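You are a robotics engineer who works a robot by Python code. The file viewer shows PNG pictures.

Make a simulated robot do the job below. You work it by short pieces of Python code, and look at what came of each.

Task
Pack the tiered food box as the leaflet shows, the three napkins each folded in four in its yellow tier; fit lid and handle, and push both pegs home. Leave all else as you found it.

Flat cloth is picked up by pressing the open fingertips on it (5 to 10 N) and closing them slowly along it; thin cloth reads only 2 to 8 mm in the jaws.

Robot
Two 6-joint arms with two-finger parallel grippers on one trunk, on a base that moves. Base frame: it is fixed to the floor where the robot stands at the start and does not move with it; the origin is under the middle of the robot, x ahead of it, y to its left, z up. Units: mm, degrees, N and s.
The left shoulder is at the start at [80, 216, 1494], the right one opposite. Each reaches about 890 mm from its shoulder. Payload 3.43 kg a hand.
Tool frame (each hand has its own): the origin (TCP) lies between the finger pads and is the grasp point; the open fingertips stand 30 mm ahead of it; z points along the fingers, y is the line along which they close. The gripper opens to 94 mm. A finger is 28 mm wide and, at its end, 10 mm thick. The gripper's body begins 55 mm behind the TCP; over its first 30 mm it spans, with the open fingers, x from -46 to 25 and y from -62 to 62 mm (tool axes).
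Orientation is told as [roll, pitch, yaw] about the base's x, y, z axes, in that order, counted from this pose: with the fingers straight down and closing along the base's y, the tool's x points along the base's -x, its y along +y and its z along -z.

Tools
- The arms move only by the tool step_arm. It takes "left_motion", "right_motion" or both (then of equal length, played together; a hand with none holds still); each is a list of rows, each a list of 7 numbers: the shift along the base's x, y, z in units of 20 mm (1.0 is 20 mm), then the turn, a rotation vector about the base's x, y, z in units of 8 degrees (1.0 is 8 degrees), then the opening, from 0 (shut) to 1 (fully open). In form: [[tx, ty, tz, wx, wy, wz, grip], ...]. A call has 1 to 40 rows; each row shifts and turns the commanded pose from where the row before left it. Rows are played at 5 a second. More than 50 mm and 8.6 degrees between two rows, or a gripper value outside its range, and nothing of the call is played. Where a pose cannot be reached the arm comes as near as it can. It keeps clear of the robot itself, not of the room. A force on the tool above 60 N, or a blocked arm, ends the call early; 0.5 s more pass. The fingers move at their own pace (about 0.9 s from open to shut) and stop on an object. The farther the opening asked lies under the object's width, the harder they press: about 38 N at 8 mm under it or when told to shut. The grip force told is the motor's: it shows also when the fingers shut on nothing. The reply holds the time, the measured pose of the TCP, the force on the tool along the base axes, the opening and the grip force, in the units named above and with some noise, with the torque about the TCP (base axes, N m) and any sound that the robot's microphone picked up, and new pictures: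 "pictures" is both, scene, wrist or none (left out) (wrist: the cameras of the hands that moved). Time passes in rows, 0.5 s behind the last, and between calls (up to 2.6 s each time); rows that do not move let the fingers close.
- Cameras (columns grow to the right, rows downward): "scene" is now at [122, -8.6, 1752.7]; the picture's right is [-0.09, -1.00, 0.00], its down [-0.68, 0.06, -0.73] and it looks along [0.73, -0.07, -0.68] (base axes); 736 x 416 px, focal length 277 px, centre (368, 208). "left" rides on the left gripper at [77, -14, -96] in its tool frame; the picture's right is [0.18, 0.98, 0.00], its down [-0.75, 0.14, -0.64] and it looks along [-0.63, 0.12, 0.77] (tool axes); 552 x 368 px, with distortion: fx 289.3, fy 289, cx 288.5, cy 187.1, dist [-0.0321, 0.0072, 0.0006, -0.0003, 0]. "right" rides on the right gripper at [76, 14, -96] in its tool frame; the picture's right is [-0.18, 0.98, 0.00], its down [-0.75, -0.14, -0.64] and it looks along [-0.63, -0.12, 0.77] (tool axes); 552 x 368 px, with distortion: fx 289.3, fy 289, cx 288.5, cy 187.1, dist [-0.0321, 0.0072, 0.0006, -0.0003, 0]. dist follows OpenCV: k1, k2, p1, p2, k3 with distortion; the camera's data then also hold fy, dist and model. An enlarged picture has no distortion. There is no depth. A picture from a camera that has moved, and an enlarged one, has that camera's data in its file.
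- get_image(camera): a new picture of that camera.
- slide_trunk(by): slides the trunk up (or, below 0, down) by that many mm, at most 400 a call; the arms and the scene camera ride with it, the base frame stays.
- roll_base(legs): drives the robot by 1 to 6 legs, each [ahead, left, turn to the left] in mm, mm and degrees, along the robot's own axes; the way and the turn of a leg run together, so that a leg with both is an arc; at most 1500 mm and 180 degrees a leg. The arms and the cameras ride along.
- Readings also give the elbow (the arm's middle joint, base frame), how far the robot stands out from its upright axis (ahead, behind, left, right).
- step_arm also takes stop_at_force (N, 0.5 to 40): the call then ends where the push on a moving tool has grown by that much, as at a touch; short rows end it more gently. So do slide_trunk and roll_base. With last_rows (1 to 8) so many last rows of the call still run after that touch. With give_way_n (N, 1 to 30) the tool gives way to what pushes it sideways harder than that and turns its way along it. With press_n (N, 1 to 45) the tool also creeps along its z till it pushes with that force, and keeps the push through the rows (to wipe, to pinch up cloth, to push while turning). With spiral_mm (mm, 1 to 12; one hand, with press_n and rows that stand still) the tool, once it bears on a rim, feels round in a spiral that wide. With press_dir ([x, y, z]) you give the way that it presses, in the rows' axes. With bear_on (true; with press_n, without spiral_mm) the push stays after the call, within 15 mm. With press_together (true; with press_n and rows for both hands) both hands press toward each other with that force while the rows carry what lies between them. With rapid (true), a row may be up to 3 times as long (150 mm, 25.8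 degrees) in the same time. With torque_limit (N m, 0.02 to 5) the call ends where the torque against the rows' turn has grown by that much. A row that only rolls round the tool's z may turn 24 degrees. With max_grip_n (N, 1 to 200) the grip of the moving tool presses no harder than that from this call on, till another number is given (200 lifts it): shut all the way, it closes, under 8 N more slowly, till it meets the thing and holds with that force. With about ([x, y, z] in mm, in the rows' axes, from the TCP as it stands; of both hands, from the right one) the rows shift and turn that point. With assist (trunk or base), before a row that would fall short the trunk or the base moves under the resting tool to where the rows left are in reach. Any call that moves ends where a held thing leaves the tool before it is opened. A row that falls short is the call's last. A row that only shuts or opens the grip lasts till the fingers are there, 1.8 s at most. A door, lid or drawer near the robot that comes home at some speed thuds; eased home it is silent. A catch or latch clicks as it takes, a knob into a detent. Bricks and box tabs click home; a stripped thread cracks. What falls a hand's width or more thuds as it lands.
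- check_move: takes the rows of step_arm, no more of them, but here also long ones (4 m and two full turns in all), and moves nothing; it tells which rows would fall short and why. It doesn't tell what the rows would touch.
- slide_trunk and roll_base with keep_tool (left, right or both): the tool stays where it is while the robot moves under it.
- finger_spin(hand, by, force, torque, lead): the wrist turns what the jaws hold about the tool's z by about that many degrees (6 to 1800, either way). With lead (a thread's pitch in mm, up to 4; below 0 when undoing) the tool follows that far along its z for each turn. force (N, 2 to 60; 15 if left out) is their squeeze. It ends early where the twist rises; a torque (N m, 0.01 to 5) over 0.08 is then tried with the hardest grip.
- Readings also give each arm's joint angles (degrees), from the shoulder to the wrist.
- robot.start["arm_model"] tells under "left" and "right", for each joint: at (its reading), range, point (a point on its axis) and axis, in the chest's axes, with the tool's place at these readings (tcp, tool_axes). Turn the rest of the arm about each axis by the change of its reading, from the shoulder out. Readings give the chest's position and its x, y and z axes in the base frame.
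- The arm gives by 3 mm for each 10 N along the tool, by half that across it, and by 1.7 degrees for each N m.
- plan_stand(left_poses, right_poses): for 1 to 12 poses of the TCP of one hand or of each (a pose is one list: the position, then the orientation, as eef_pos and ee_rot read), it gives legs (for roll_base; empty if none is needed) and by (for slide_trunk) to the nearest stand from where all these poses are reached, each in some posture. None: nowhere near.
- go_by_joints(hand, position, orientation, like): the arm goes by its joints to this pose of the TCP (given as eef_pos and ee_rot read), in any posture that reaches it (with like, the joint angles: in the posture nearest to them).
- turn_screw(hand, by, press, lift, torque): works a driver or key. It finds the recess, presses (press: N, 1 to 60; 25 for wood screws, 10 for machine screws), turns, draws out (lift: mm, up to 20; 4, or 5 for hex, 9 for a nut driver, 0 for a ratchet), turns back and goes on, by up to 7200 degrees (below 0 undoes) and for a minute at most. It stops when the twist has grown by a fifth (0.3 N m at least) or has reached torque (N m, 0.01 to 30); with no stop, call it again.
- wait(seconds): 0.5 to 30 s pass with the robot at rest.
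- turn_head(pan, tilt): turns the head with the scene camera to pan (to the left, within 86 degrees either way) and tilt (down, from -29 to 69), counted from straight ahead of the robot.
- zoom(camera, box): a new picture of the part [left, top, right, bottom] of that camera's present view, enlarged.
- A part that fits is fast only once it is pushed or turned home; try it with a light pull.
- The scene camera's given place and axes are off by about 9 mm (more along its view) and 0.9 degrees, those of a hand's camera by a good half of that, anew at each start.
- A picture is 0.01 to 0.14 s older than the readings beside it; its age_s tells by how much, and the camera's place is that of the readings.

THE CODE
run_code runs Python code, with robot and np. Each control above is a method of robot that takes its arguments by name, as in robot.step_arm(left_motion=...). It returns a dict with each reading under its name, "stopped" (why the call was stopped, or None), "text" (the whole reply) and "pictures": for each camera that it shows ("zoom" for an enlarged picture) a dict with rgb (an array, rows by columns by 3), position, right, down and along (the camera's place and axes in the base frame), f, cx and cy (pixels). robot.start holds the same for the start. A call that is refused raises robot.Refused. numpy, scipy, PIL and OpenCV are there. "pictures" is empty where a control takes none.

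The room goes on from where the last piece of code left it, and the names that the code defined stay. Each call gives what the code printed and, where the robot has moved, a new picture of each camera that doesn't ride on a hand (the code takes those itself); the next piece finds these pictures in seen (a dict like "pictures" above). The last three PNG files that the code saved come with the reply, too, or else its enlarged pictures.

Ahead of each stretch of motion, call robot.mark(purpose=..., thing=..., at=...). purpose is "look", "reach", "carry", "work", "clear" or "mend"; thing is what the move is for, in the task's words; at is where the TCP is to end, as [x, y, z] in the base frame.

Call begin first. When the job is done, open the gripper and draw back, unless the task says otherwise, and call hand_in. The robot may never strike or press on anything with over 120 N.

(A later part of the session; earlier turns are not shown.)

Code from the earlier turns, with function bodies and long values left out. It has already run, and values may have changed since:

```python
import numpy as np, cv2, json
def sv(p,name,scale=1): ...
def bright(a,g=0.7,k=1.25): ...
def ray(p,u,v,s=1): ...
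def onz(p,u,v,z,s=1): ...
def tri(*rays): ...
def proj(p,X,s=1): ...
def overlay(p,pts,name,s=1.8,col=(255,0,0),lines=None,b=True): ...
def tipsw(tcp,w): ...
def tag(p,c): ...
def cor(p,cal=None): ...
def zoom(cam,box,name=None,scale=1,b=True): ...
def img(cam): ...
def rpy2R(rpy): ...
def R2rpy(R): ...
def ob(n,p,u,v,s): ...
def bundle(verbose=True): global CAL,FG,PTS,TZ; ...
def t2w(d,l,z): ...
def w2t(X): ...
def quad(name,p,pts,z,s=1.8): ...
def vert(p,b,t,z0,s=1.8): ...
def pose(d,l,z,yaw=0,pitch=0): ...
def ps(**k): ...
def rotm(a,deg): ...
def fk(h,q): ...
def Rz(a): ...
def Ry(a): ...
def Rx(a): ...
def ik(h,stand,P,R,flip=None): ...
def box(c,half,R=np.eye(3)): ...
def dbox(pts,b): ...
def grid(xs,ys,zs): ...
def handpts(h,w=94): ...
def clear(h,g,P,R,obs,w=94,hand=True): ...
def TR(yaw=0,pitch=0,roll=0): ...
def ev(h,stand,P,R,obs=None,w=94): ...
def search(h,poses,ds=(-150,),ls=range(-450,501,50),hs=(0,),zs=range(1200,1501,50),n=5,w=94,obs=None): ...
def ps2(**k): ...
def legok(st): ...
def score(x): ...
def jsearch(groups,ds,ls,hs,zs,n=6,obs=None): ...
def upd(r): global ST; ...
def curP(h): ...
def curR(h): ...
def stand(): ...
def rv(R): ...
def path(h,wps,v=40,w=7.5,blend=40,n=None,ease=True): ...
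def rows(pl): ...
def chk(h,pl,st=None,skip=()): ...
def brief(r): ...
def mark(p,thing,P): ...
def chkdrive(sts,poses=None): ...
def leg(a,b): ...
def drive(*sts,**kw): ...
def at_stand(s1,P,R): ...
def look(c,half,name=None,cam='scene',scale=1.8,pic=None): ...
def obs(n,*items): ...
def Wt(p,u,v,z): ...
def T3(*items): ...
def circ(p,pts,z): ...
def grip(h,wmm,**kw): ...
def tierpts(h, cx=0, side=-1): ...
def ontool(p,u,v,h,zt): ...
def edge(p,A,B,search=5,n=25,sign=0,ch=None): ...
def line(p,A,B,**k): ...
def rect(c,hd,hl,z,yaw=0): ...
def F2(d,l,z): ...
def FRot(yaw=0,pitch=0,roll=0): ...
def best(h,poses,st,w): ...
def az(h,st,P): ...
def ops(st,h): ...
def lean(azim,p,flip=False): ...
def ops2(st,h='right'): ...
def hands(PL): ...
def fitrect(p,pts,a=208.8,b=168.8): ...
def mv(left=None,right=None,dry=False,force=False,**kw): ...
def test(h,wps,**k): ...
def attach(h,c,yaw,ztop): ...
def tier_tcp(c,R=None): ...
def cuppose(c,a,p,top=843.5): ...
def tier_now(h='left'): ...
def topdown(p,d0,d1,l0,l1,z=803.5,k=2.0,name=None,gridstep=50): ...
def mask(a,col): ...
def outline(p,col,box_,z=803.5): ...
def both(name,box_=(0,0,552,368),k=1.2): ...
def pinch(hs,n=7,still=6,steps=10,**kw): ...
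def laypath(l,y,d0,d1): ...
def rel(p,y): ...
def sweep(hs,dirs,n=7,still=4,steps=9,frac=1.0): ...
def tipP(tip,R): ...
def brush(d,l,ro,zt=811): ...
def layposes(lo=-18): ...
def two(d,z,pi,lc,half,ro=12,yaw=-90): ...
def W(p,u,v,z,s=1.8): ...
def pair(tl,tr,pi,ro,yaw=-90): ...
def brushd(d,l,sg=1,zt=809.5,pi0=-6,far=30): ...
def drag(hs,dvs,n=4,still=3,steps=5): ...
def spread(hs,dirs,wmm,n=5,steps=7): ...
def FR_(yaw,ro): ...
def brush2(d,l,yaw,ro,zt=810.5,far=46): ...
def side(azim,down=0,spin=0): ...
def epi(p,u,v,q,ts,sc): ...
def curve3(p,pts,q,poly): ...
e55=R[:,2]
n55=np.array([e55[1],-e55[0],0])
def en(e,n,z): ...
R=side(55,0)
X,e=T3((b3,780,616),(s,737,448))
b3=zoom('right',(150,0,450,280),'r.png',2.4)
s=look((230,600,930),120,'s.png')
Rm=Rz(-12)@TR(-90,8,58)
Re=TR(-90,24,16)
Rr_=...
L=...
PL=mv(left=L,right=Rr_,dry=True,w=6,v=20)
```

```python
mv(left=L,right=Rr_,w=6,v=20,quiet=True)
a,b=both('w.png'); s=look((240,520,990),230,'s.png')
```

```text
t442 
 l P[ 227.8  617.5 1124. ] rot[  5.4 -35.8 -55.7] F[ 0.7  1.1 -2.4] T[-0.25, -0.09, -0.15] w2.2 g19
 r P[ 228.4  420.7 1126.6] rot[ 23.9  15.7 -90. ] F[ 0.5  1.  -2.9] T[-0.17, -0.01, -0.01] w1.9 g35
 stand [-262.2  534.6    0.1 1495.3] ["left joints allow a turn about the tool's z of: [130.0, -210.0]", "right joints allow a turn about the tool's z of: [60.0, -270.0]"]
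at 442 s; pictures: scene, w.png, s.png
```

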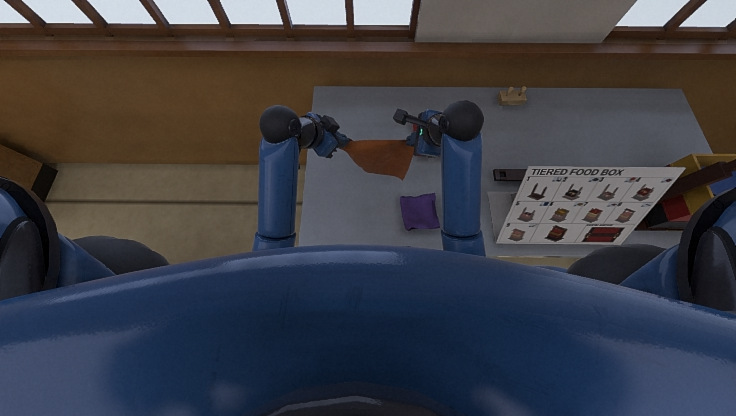

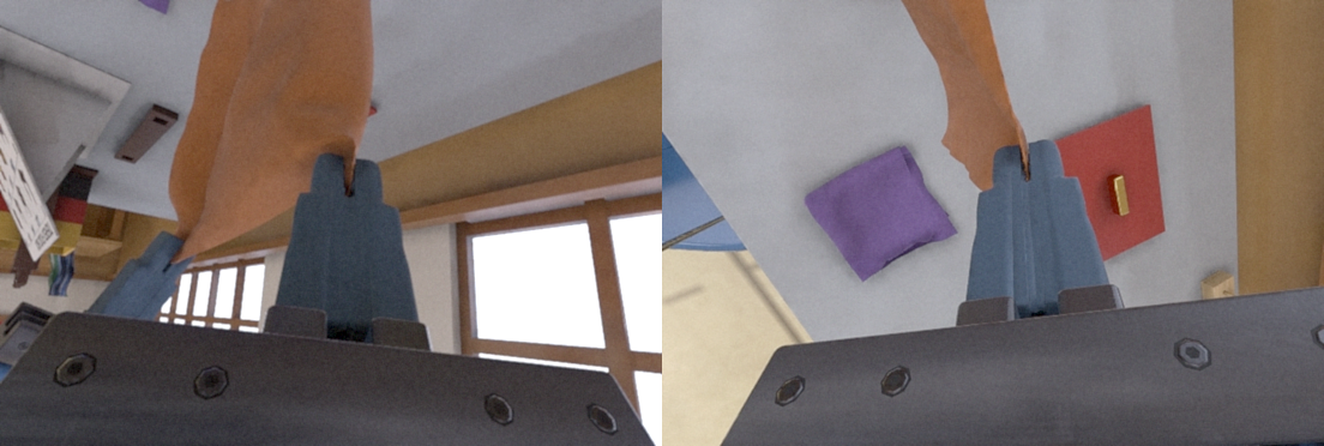

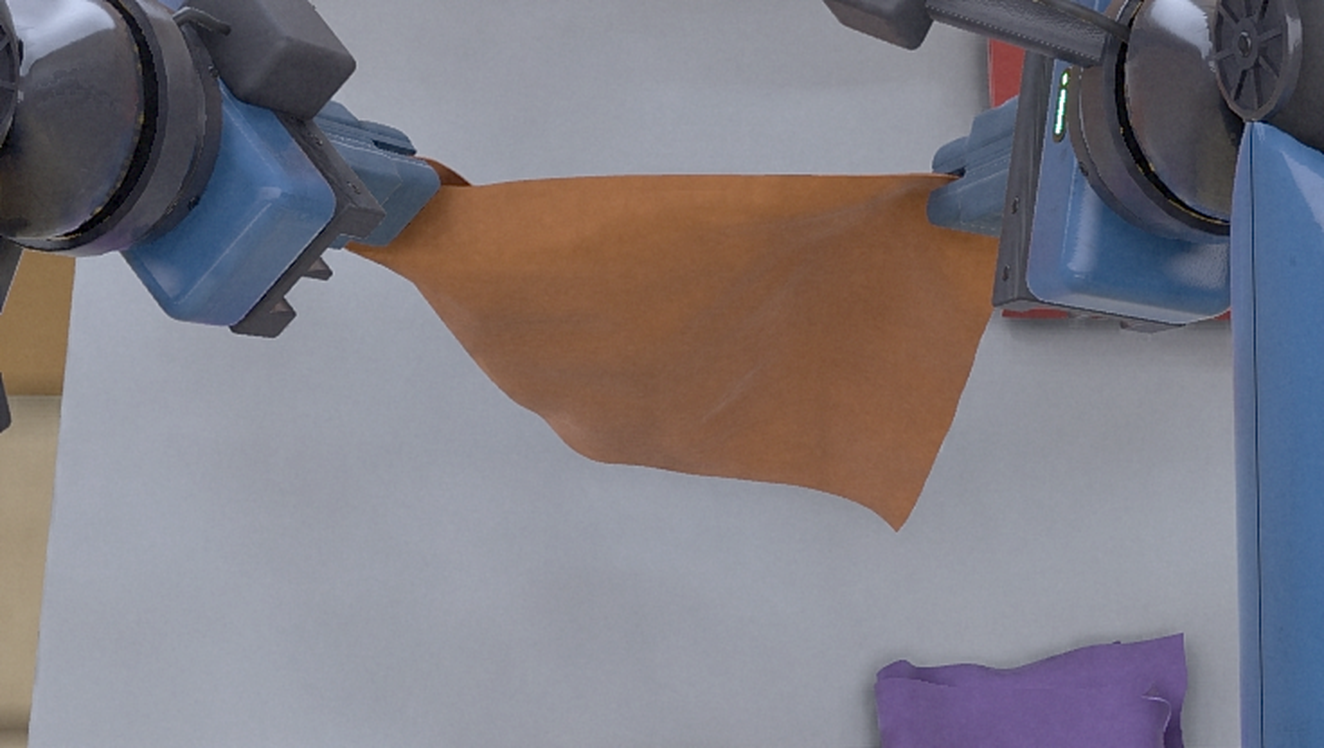

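```python
mark('reach','orange napkin, left corner',(260,560,955))
Pl=curP('left'); Rl0=curR('left'); Rs=side(-75,0,180)
L=[(Pl+[0,2,1],None,10,1.0),(Pl-Rl0[:,2]*22,None,30,6),(Pl-Rl0[:,2]*60+[0,20,-20],None,36,16),((235,700,985),Rs,36,24)]
Re=TR(-90,38,-4)
Rr_=[(None,None,None),(curP('right')+[0,0,3],None,None,0.6),(tipP((255,450,1188),Re),Re,None,14)]
PL=mv(left=L,right=Rr_,dry=True,w=7,blend=10); print(hands(PL))
```

```text
left rows 18 clear (80, 'table', 18) margin 13 D 644 qend [22.0, 14.0, 0.0, 52.0, 87.0, -96.0, -115.0]
right rows 18 clear (271, 'leaf', 0) margin 8 D 381 qend [-26.0, 10.0, 0.0, 132.0, -20.0, -107.0, 103.0]
every row is in reach
(97, 0)
at 442 s; pictures: scene
```

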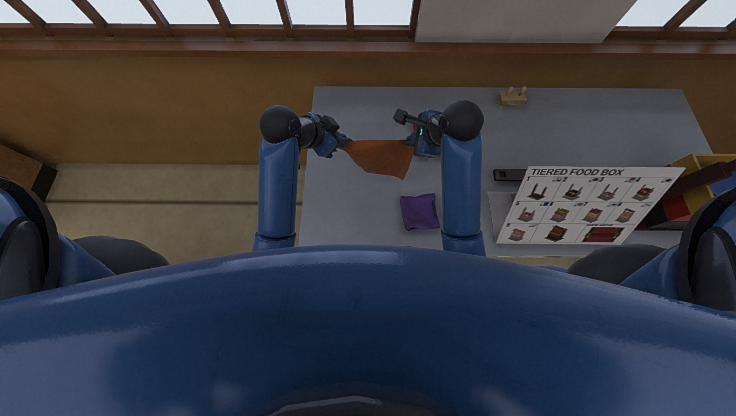

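```python
L[-1]=((228,665,985),Rs,36,24)
mv(left=L,right=Rr_,w=7,blend=10,quiet=True)
a=zoom('left',(0,0,552,368),'l.png',2.4); s=look((260,500,1000),220,'s.png')
```

```text
t447 
 l P[228.  664.6 985.7] rot[-170.   -89.7   95.1] F[-1.9 -3.2 -1.5] T[-0.43, -0.36, 0.19] w35.9 g0
 r P[ 235.7  451.9 1211.6] rot[ 38.1  -3.8 -90. ] F[-0.6  0.3 -2.1] T[-0.16, -0.26, -0.09] w1.9 g35
 stand [-262.4  534.5    0.1 1495.3] ["left joints allow a turn about the tool's z of: [50.0, -280.0]", "right joints allow a turn about the tool's z of: [70.0, -270.0]"]
at 449 s; pictures: scene, l.png, s.png
```

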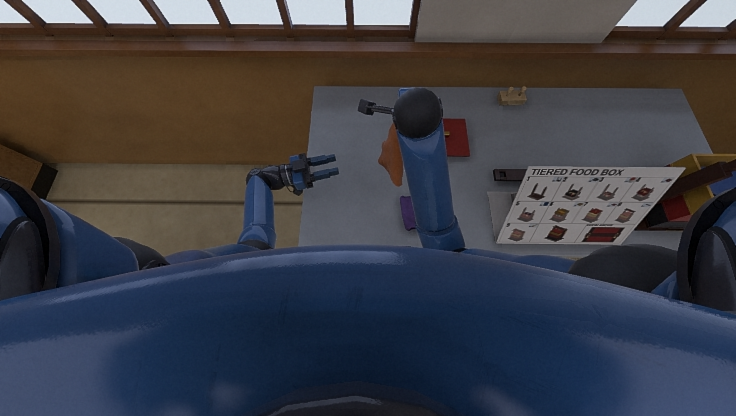

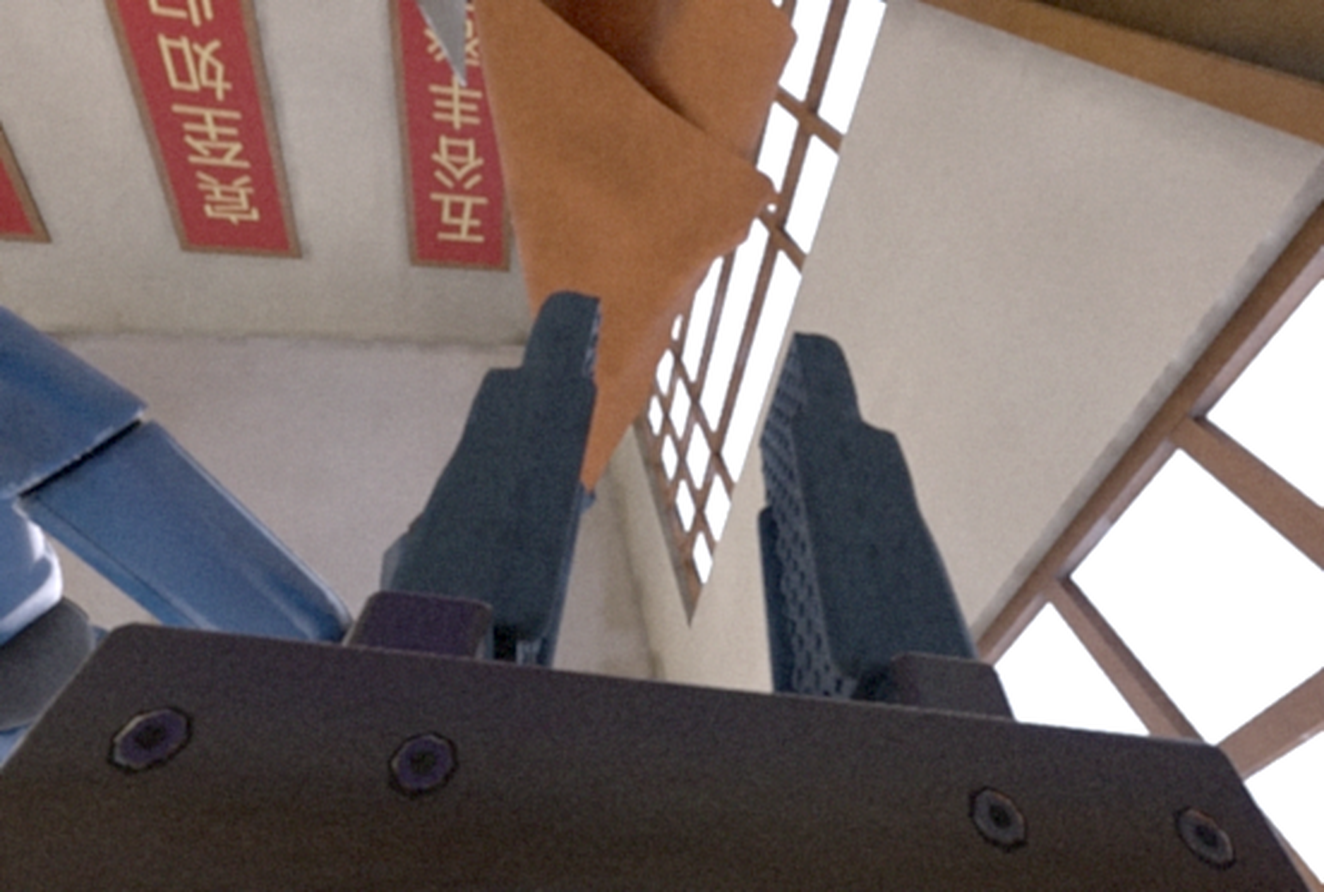

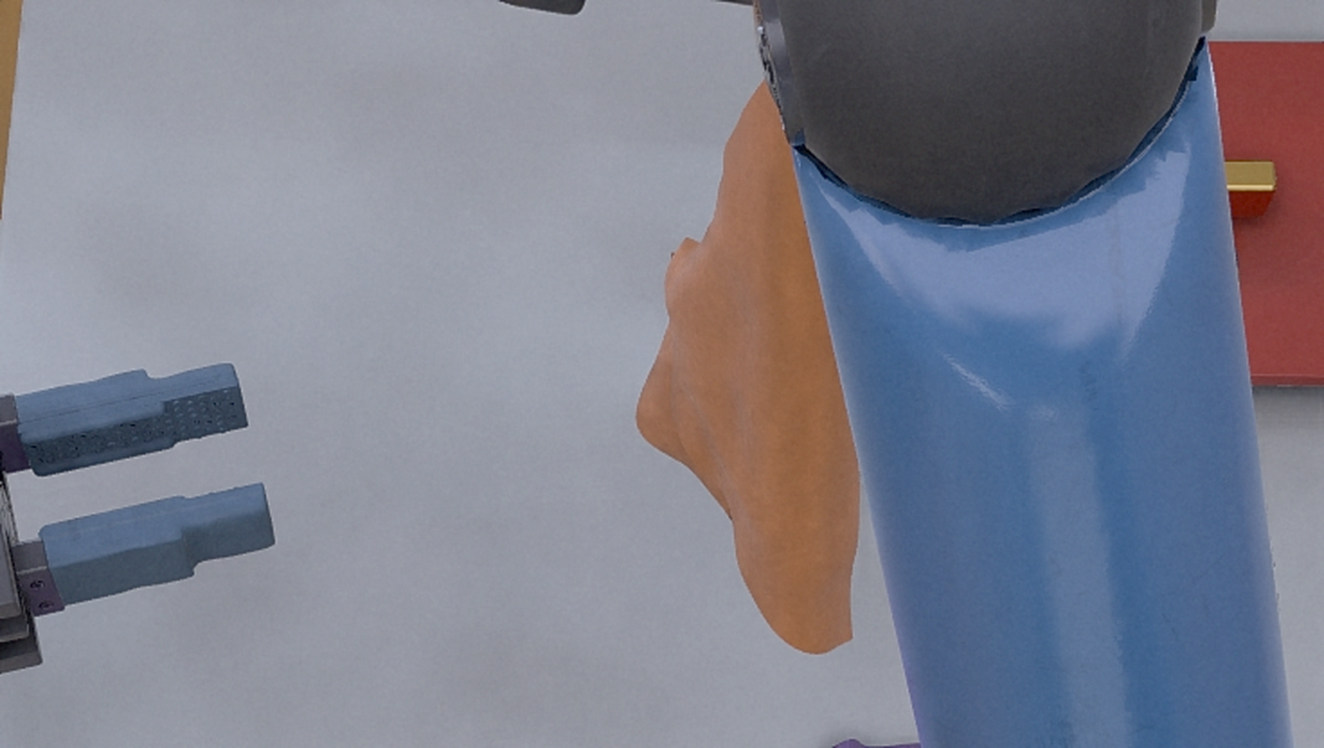

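```python
a1=zoom('left',(190,0,400,140),'l.png',2.4); s1=look((280,500,990),90,'s.png'); b=zoom('right',(0,0,552,368),'r.png',2.4)
```

```text
at 450 s; pictures: l.png, s.png, r.png
```

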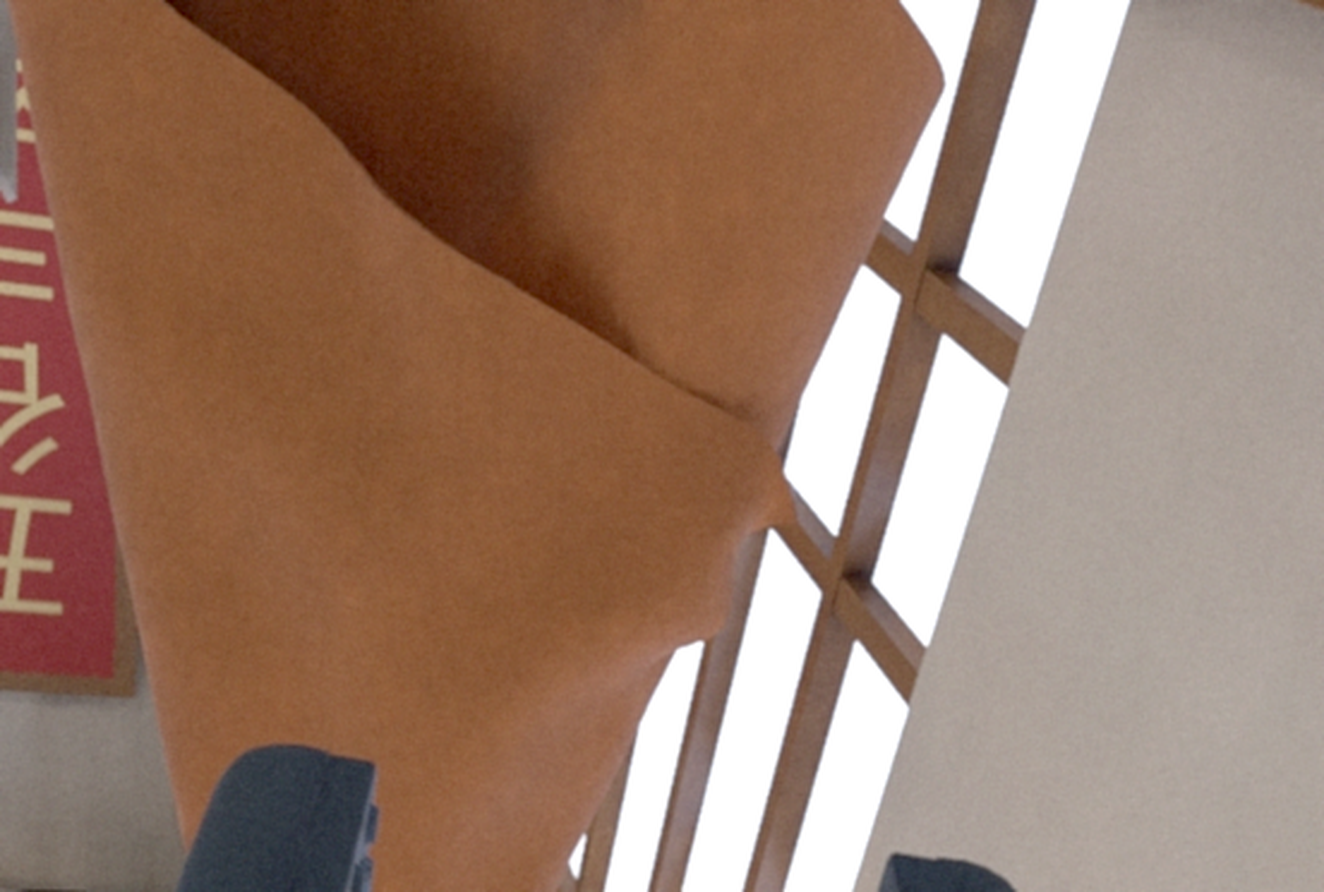

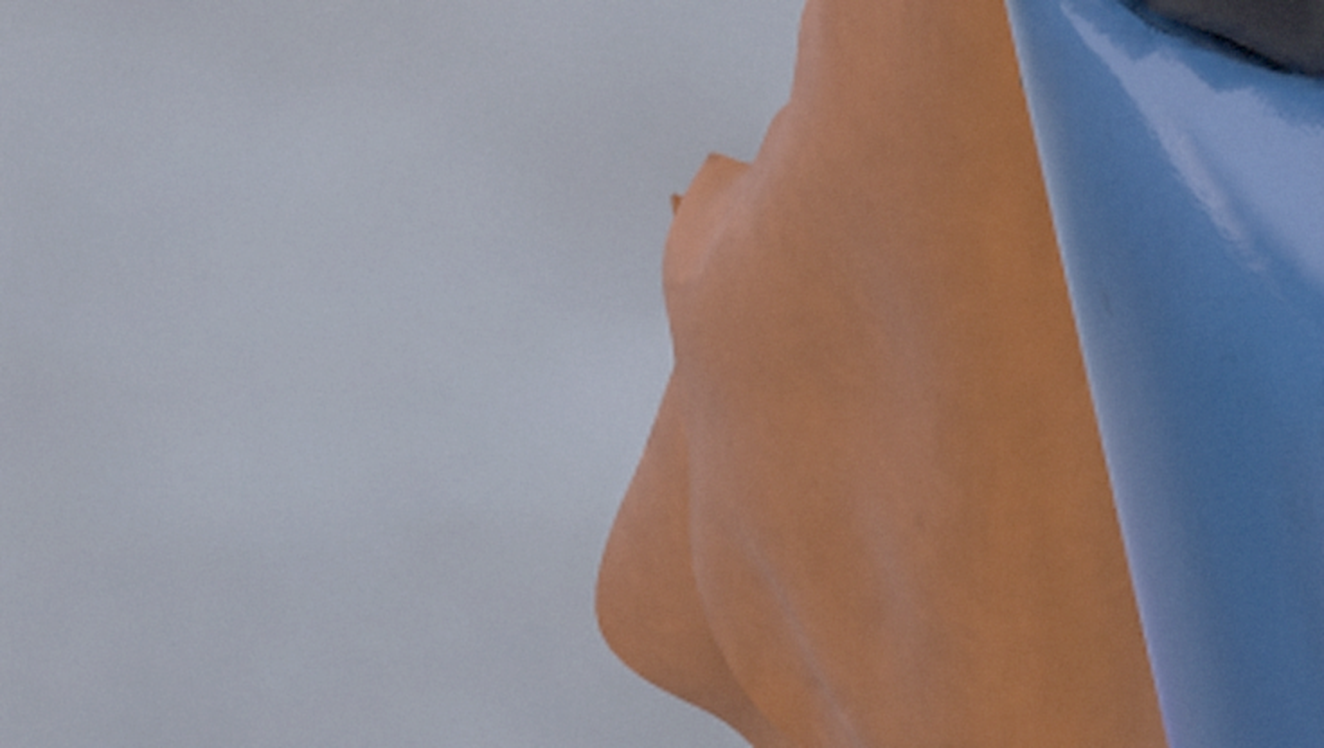

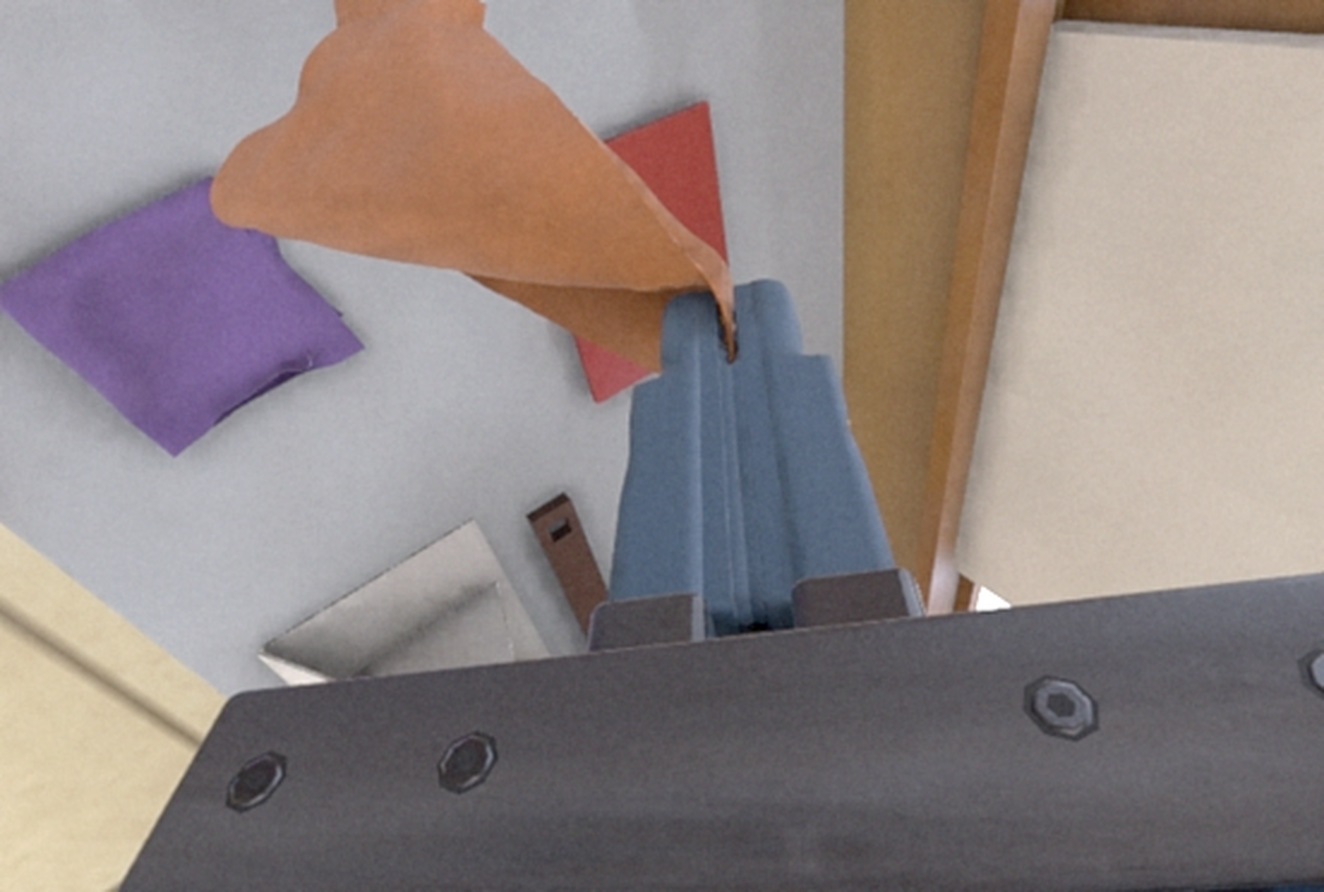

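```python
for u in [(712,153),(672,195),(785,105),(597,600)]:
    for v in [(792,512),(715,638),(775,455),(944,82),(745,415)]:
        X,e=T3((s1,*u),(a1,*v))
        if e[0]<3: print(u,v,X,e)
print(T3((s1,712,153),(b,484,3)))
```

```text
(712, 153) (792, 512) [ 306.5  493.2 1001.5] [1.3, 1.3]
(712, 153) (715, 638) [ 296.2  495.2 1020. ] [0.7, 0.7]
(672, 195) (792, 512) [302.8 499.1 998.7] [0.1, 0.1]
(672, 195) (715, 638) [ 292.8  500.9 1016.8] [1.8, 1.8]
(785, 105) (792, 512) [ 311.3  483.4 1005.3] [1.7, 1.7]
(785, 105) (715, 638) [ 300.4  485.6 1024.4] [0.4, 0.4]
(array([ 293.7,  495.8, 1022. ]), [0.8, 0.8])
at 450 s; pictures: none, as the robot has not moved
```

```python
tipR=curP('right')+curR('right')[:,2]*30; R0=curR('right')
for T in [(255,450,1188),(280,470,1160),(300,480,1150)]:
    for a_ in (60,75,90):
        print(T,a_,ev('right',stand(),tipP(T,Rz(a_)@R0),Rz(a_)@R0,w=5))
for az_ in (-75,-90,-100):
    for T in [(235,530,970),(250,540,960)]: print(az_,T,ev('left',stand(),tipP(T,side(az_,0,180)),side(az_,0,180),w=25))
```

```text
(255, 450, 1188) 60 {'q': [-2.0, 14.0, 0.0, 126.0, 32.0, -112.0, 50.0], 'm': 3, 'c': 253, 'k': 'leaf', 'D': 375}
(255, 450, 1188) 75 None
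(255, 450, 1188) 90 None
(280, 470, 1160) 60 {'q': [-5.0, 14.0, 0.0, 119.0, 30.0, -105.0, 49.0], 'm': 10, 'c': 255, 'k': 'leaf', 'D': 409}
(280, 470, 1160) 75 {'q': [-2.0, 18.0, 0.0, 113.0, 38.0, -110.0, 36.0], 'm': 5, 'c': 237, 'k': 'leaf', 'D': 440}
(280, 470, 1160) 90 None
(300, 480, 1150) 60 {'q': [-6.0, 16.0, 0.0, 114.0, 29.0, -102.0, 48.0], 'm': 13, 'c': 253, 'k': 'leaf', 'D': 432}
(300, 480, 1150) 75 {'q': [-3.0, 20.0, 0.0, 108.0, 37.0, -107.0, 35.0], 'm': 8, 'c': 236, 'k': 'leaf', 'D': 462}
(300, 480, 1150) 90 {'q': [-2.0, 25.0, 0.0, 100.0, 42.0, -113.0, 22.0], 'm': 2, 'c': 225, 'k': 'leaf', 'D': 497}
-75 (235, 530, 970) {'q': [1.0, 8.0, 0.0, 56.0, 96.0, -77.0, -117.0], 'm': 38, 'c': 64, 'k': 'table', 'D': 635}
-75 (250, 540, 960) {'q': [2.0, 13.0, 0.0, 48.0, 96.0, -79.0, -120.0], 'm': 36, 'c': 54, 'k': 'table', 'D': 652}
-90 (235, 530, 970) {'q': [2.0, 22.0, 0.0, 34.0, 89.0, -92.0, -123.0], 'm': 23, 'c': 64, 'k': 'table', 'D': 672}
-90 (250, 540, 960) None
-100 (235, 530, 970) None
-100 (250, 540, 960) None
at 450 s; pictures: none, as the robot has not moved
```

```python
T1=np.array([300,480,1160.])
Rr_=[(tipP(tipR+(T1-tipR)*min(1,t*1.4),Rz(80*t)@R0),Rz(80*t)@R0,None) for t in(.33,.66,1)]
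mv(right=Rr_,w=5)
a1=zoom('left',(170,0,440,180),'l.png',2.4); s1=look((260,530,980),130,'s.png')
```

```text
right rows 18 clear (231, 'leaf', 18) margin 5 D 470 qend [-2.0, 23.0, 0.0, 106.0, 39.0, -110.0, 31.0]
t454 
 l P[228.1 665.  985.4] rot[-148.7  -89.8   73.8] F[-2.4 -3.  -1.9] T[-0.47, -0.37, 0.25] w35.9 g0
 r P[ 295.6  461.6 1183.2] rot[ 37.9  -3.6 -10. ] F[-1.   1.4  0. ] T[-0.26, -0.08, -0.28] w1.9 g35
 stand [-262.2  534.7    0.1 1495.3] ["right joints allow a turn about the tool's z of: [140.0, -200.0]"]
at 455 s; pictures: scene, l.png, s.png
```

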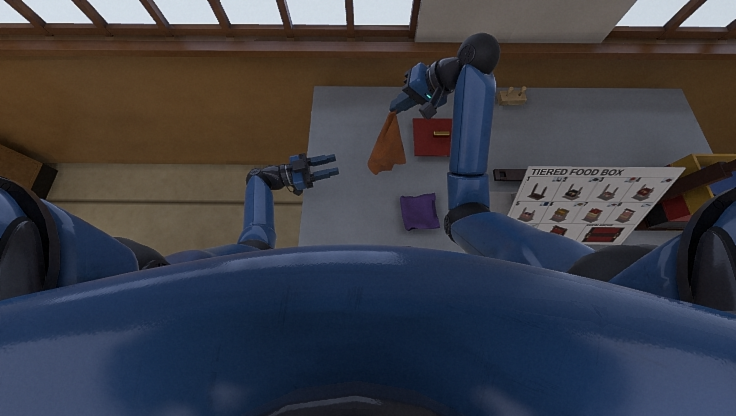

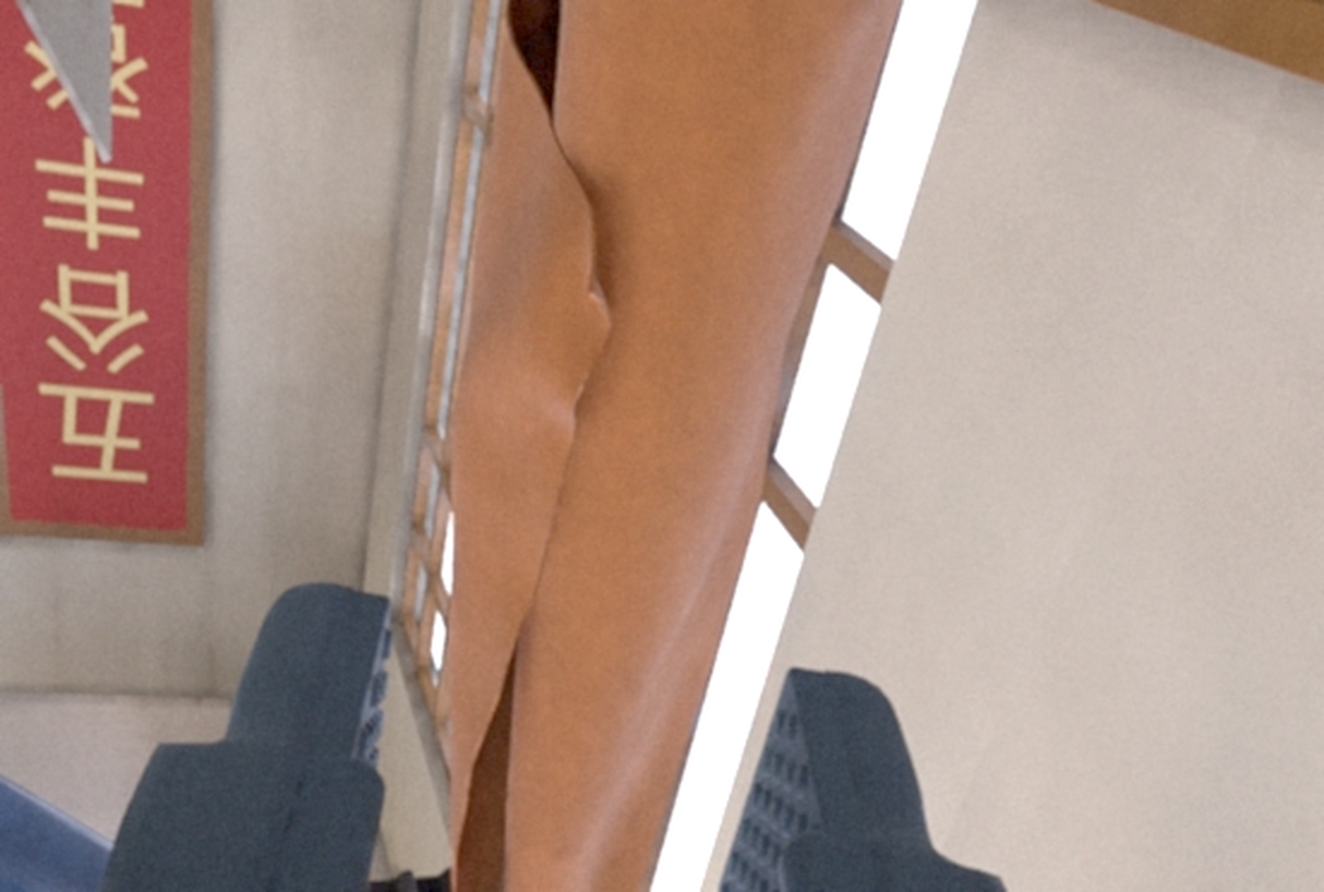

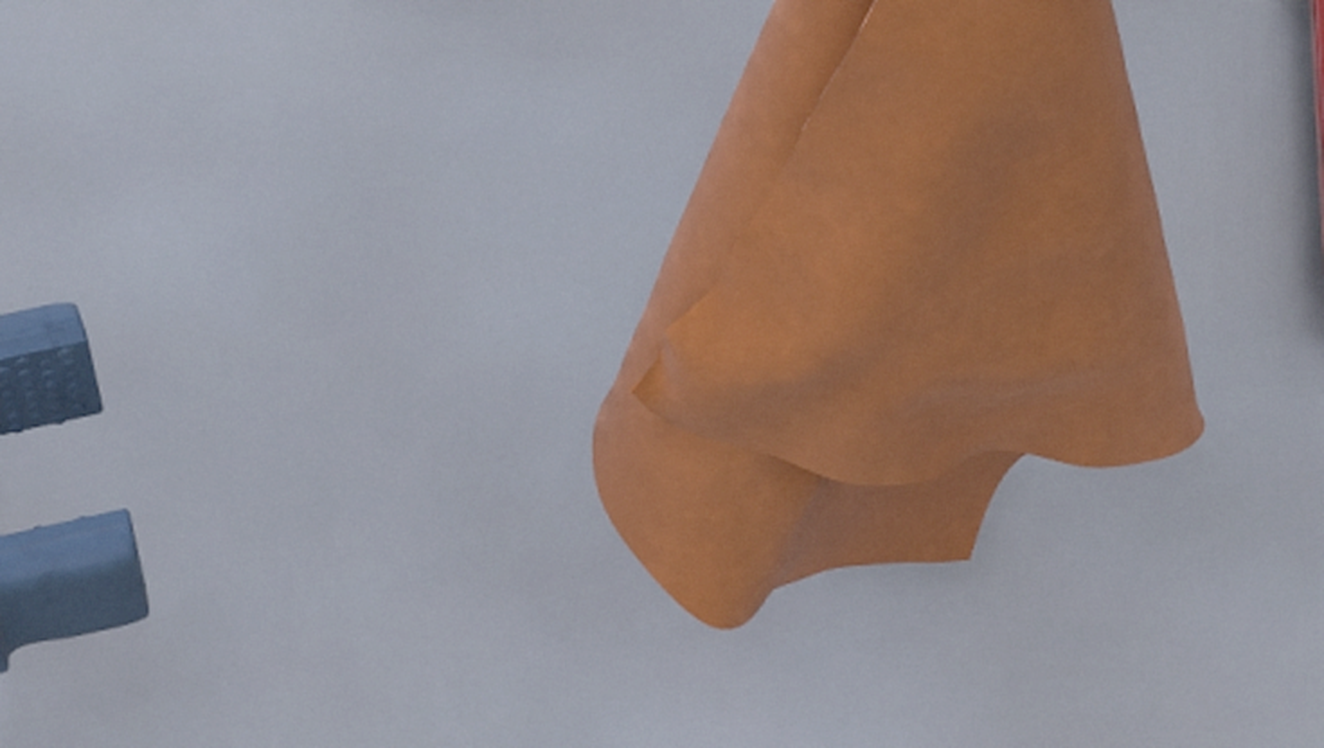

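```python
print(T3((s1,632,391),(a1,590,292)))
lo=curve3(a1,[(592,215),(575,170),(552,120),(530,70),(510,25)],s1,[(632,391),(690,432),(760,450),(830,478),(890,487),(950,468),(1020,453)])
up=curve3(a1,[(608,325),(578,400),(560,490),(535,600),(500,700),(470,790),(455,880)],s1,[(632,391),(668,330),(715,287),(740,230),(800,135),(876,0)])
lb=curve3(a1,[(560,20),(555,100)],s1,[(830,478),(800,530),(775,588),(730,629)])
b=zoom('right',(0,0,552,368),'r.png',2.4)
```

```text
(array([262.1, 536.2, 970.6]), [0.4, 0.4])
(592, 215) [262.5 530.4 961.7] [0.0, 0.0]
(575, 170) [260.5 524.6 957.3] [0.0, 0.0]
(552, 120) [259.2 512.5 953.5] [0.0, 0.0]
(530, 70) [257.5 502.  949.1] [0.1, 0.1]
(510, 25) [256.1 490.4 945.2] [0.0, 0.0]
(608, 325) [268.1 531.  976.9] [0.0, 0.0]
(578, 400) [267.2 525.7 990.8] [0.0, 0.0]
(560, 490) [ 269.8  517.4 1010.1] [0.1, 0.1]
(535, 600) [ 271.7  508.9 1036.4] [0.1, 0.1]
(500, 700) [ 270.6  501.4 1064.1] [0.1, 0.1]
(470, 790) [ 269.1  494.8 1092. ] [0.4, 0.4]
(455, 880) [ 262.7  499.1 1109.4] [6.3, 6.3]
(560, 20) [260.9 495.8 941.7] [1.9, 1.9]
(555, 100) [259.  497.2 951. ] [4.8, 4.8]
at 455 s; pictures: r.png
```

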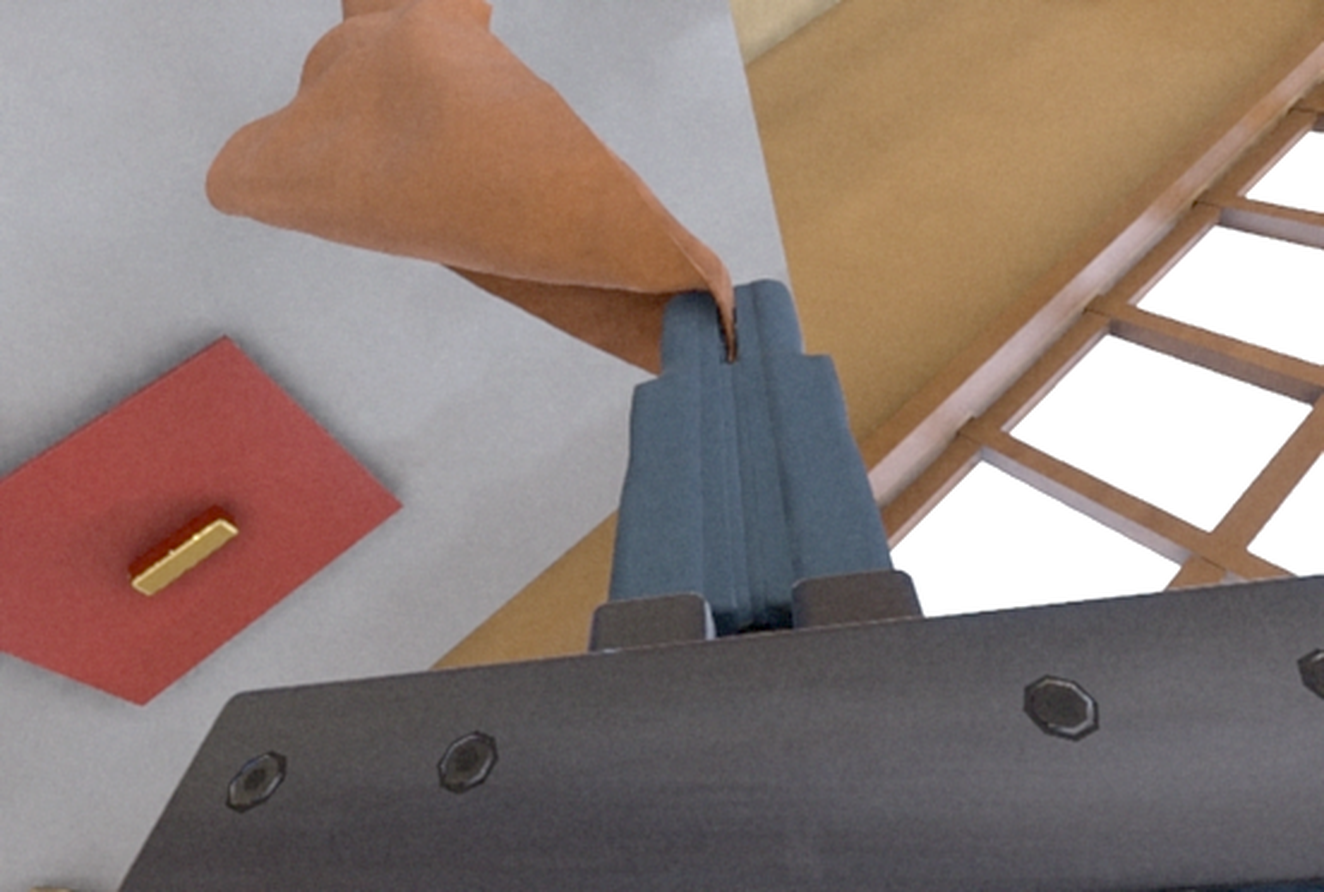

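```python
R=side(-84,14,180); ez=R[:,2]; T=np.array([260.5,514,973.5])
L=[(tipP(T-60*ez,R),R,24,18),(tipP(T-12*ez,R),R,23,8)]
PL=mv(left=L,right=[(None,None,None)],dry=True,blend=15); print(hands(PL))
mv(left=L,blend=15,quiet=True)
a1=zoom('left',(170,40,410,240),'l.png',2.4); s1=look((260,530,980),90,'s.png')
```

```text
left rows 11 clear (79, 'table', 0) margin 23 D 633 qend [0.0, 14.0, 0.0, 61.0, 78.0, -81.0, -103.0]
right rows 11 clear (231, 'leaf', 0) margin 5 D 471 qend [-2.0, 23.0, 0.0, 106.0, 39.0, -110.0, 31.0]
every row is in reach
(194, 11)
t457 
 l P[256.1 554.7 983.5] rot[  1.1 -75.8 -85.2] F[ 1.   2.3 -1.2] T[-0.38, -0.29, -0.33] w24.1 g0
 r P[ 295.1  461.6 1182.7] rot[ 37.9  -3.6 -10.1] F[-0.3  1.5  0.4] T[-0.3, -0.02, -0.29] w1.9 g35
 stand [-261.9  534.6    0.1 1495.3] ["left joints allow a turn about the tool's z of: [60.0, -270.0]"]
at 458 s; pictures: scene, l.png, s.png
```

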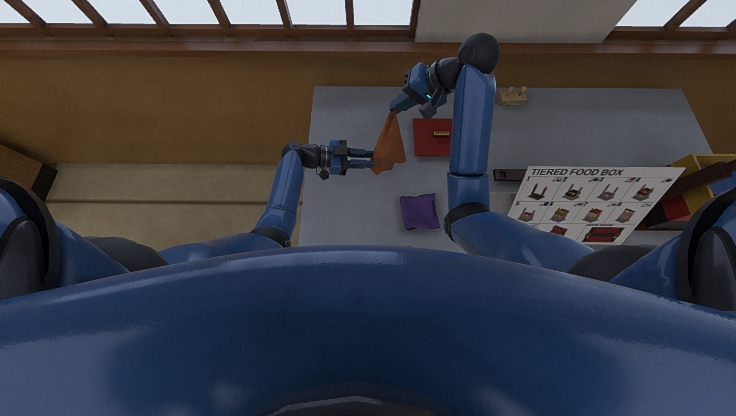

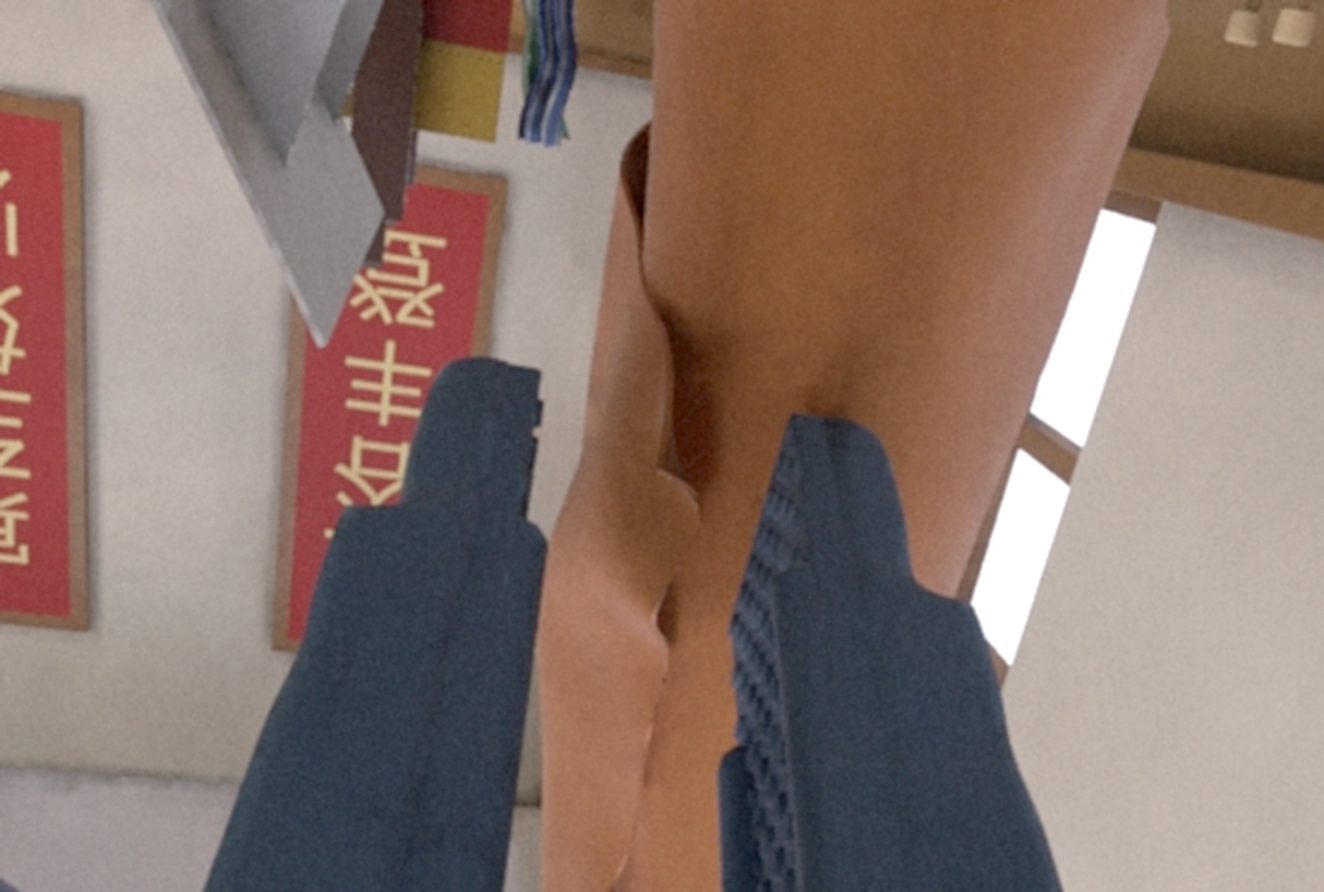

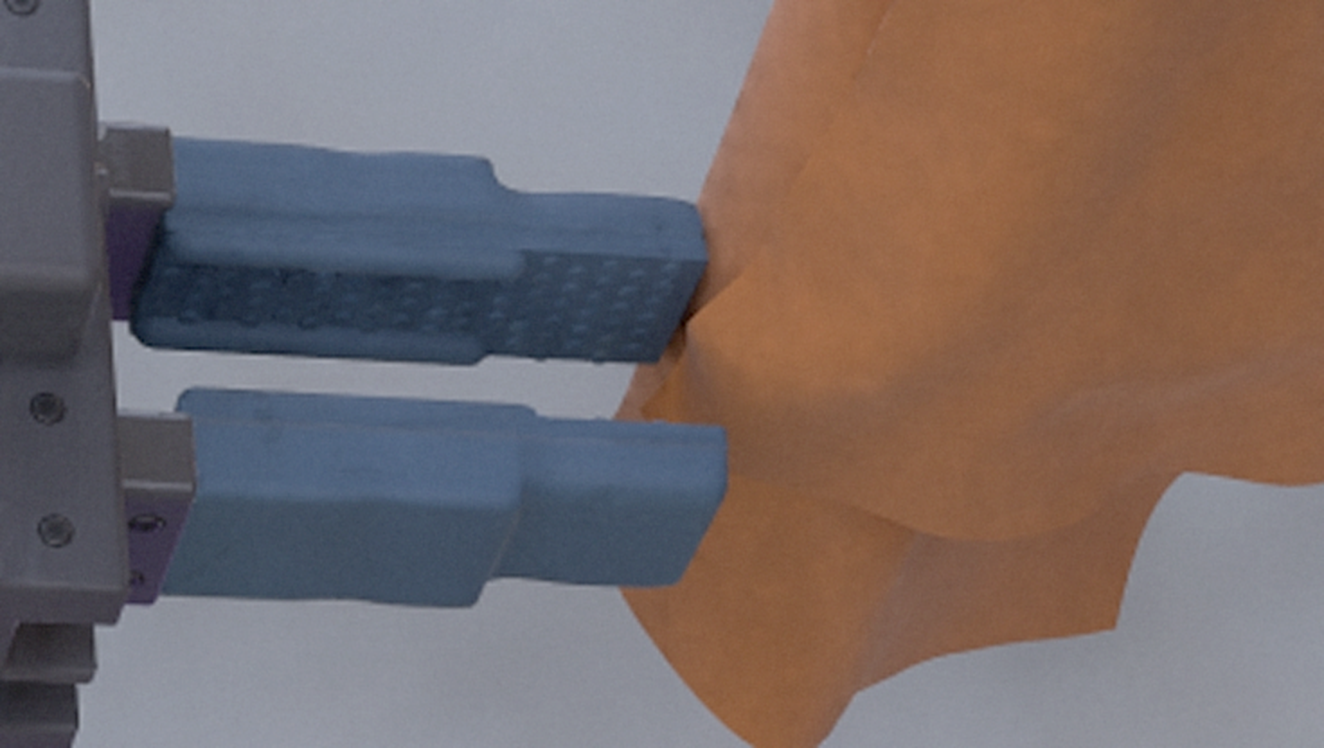

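```python
P=curP('left')
mv(left=[(P+[8,-32,-1],None,None,9)],quiet=True)
a1=zoom('left',(170,40,410,240),'l.png',2.4); s1=look((260,510,980),90,'s.png')
```

```text
t460 
 l P[264.2 522.2 982.6] rot[  1.1 -75.8 -85.2] F[-0.8  0.4 -2.2] T[-0.33, -0.19, 0.02] w22.9 g0
 r P[ 295.   461.6 1182.8] rot[ 37.9  -3.6 -10.1] F[-0.3  1.4  0.3] T[-0.29, -0.04, -0.29] w1.9 g35
 stand [-262.   534.6    0.1 1495.3] ["left joints allow a turn about the tool's z of: [60.0, -270.0]"]
at 460 s; pictures: scene, l.png, s.png
```

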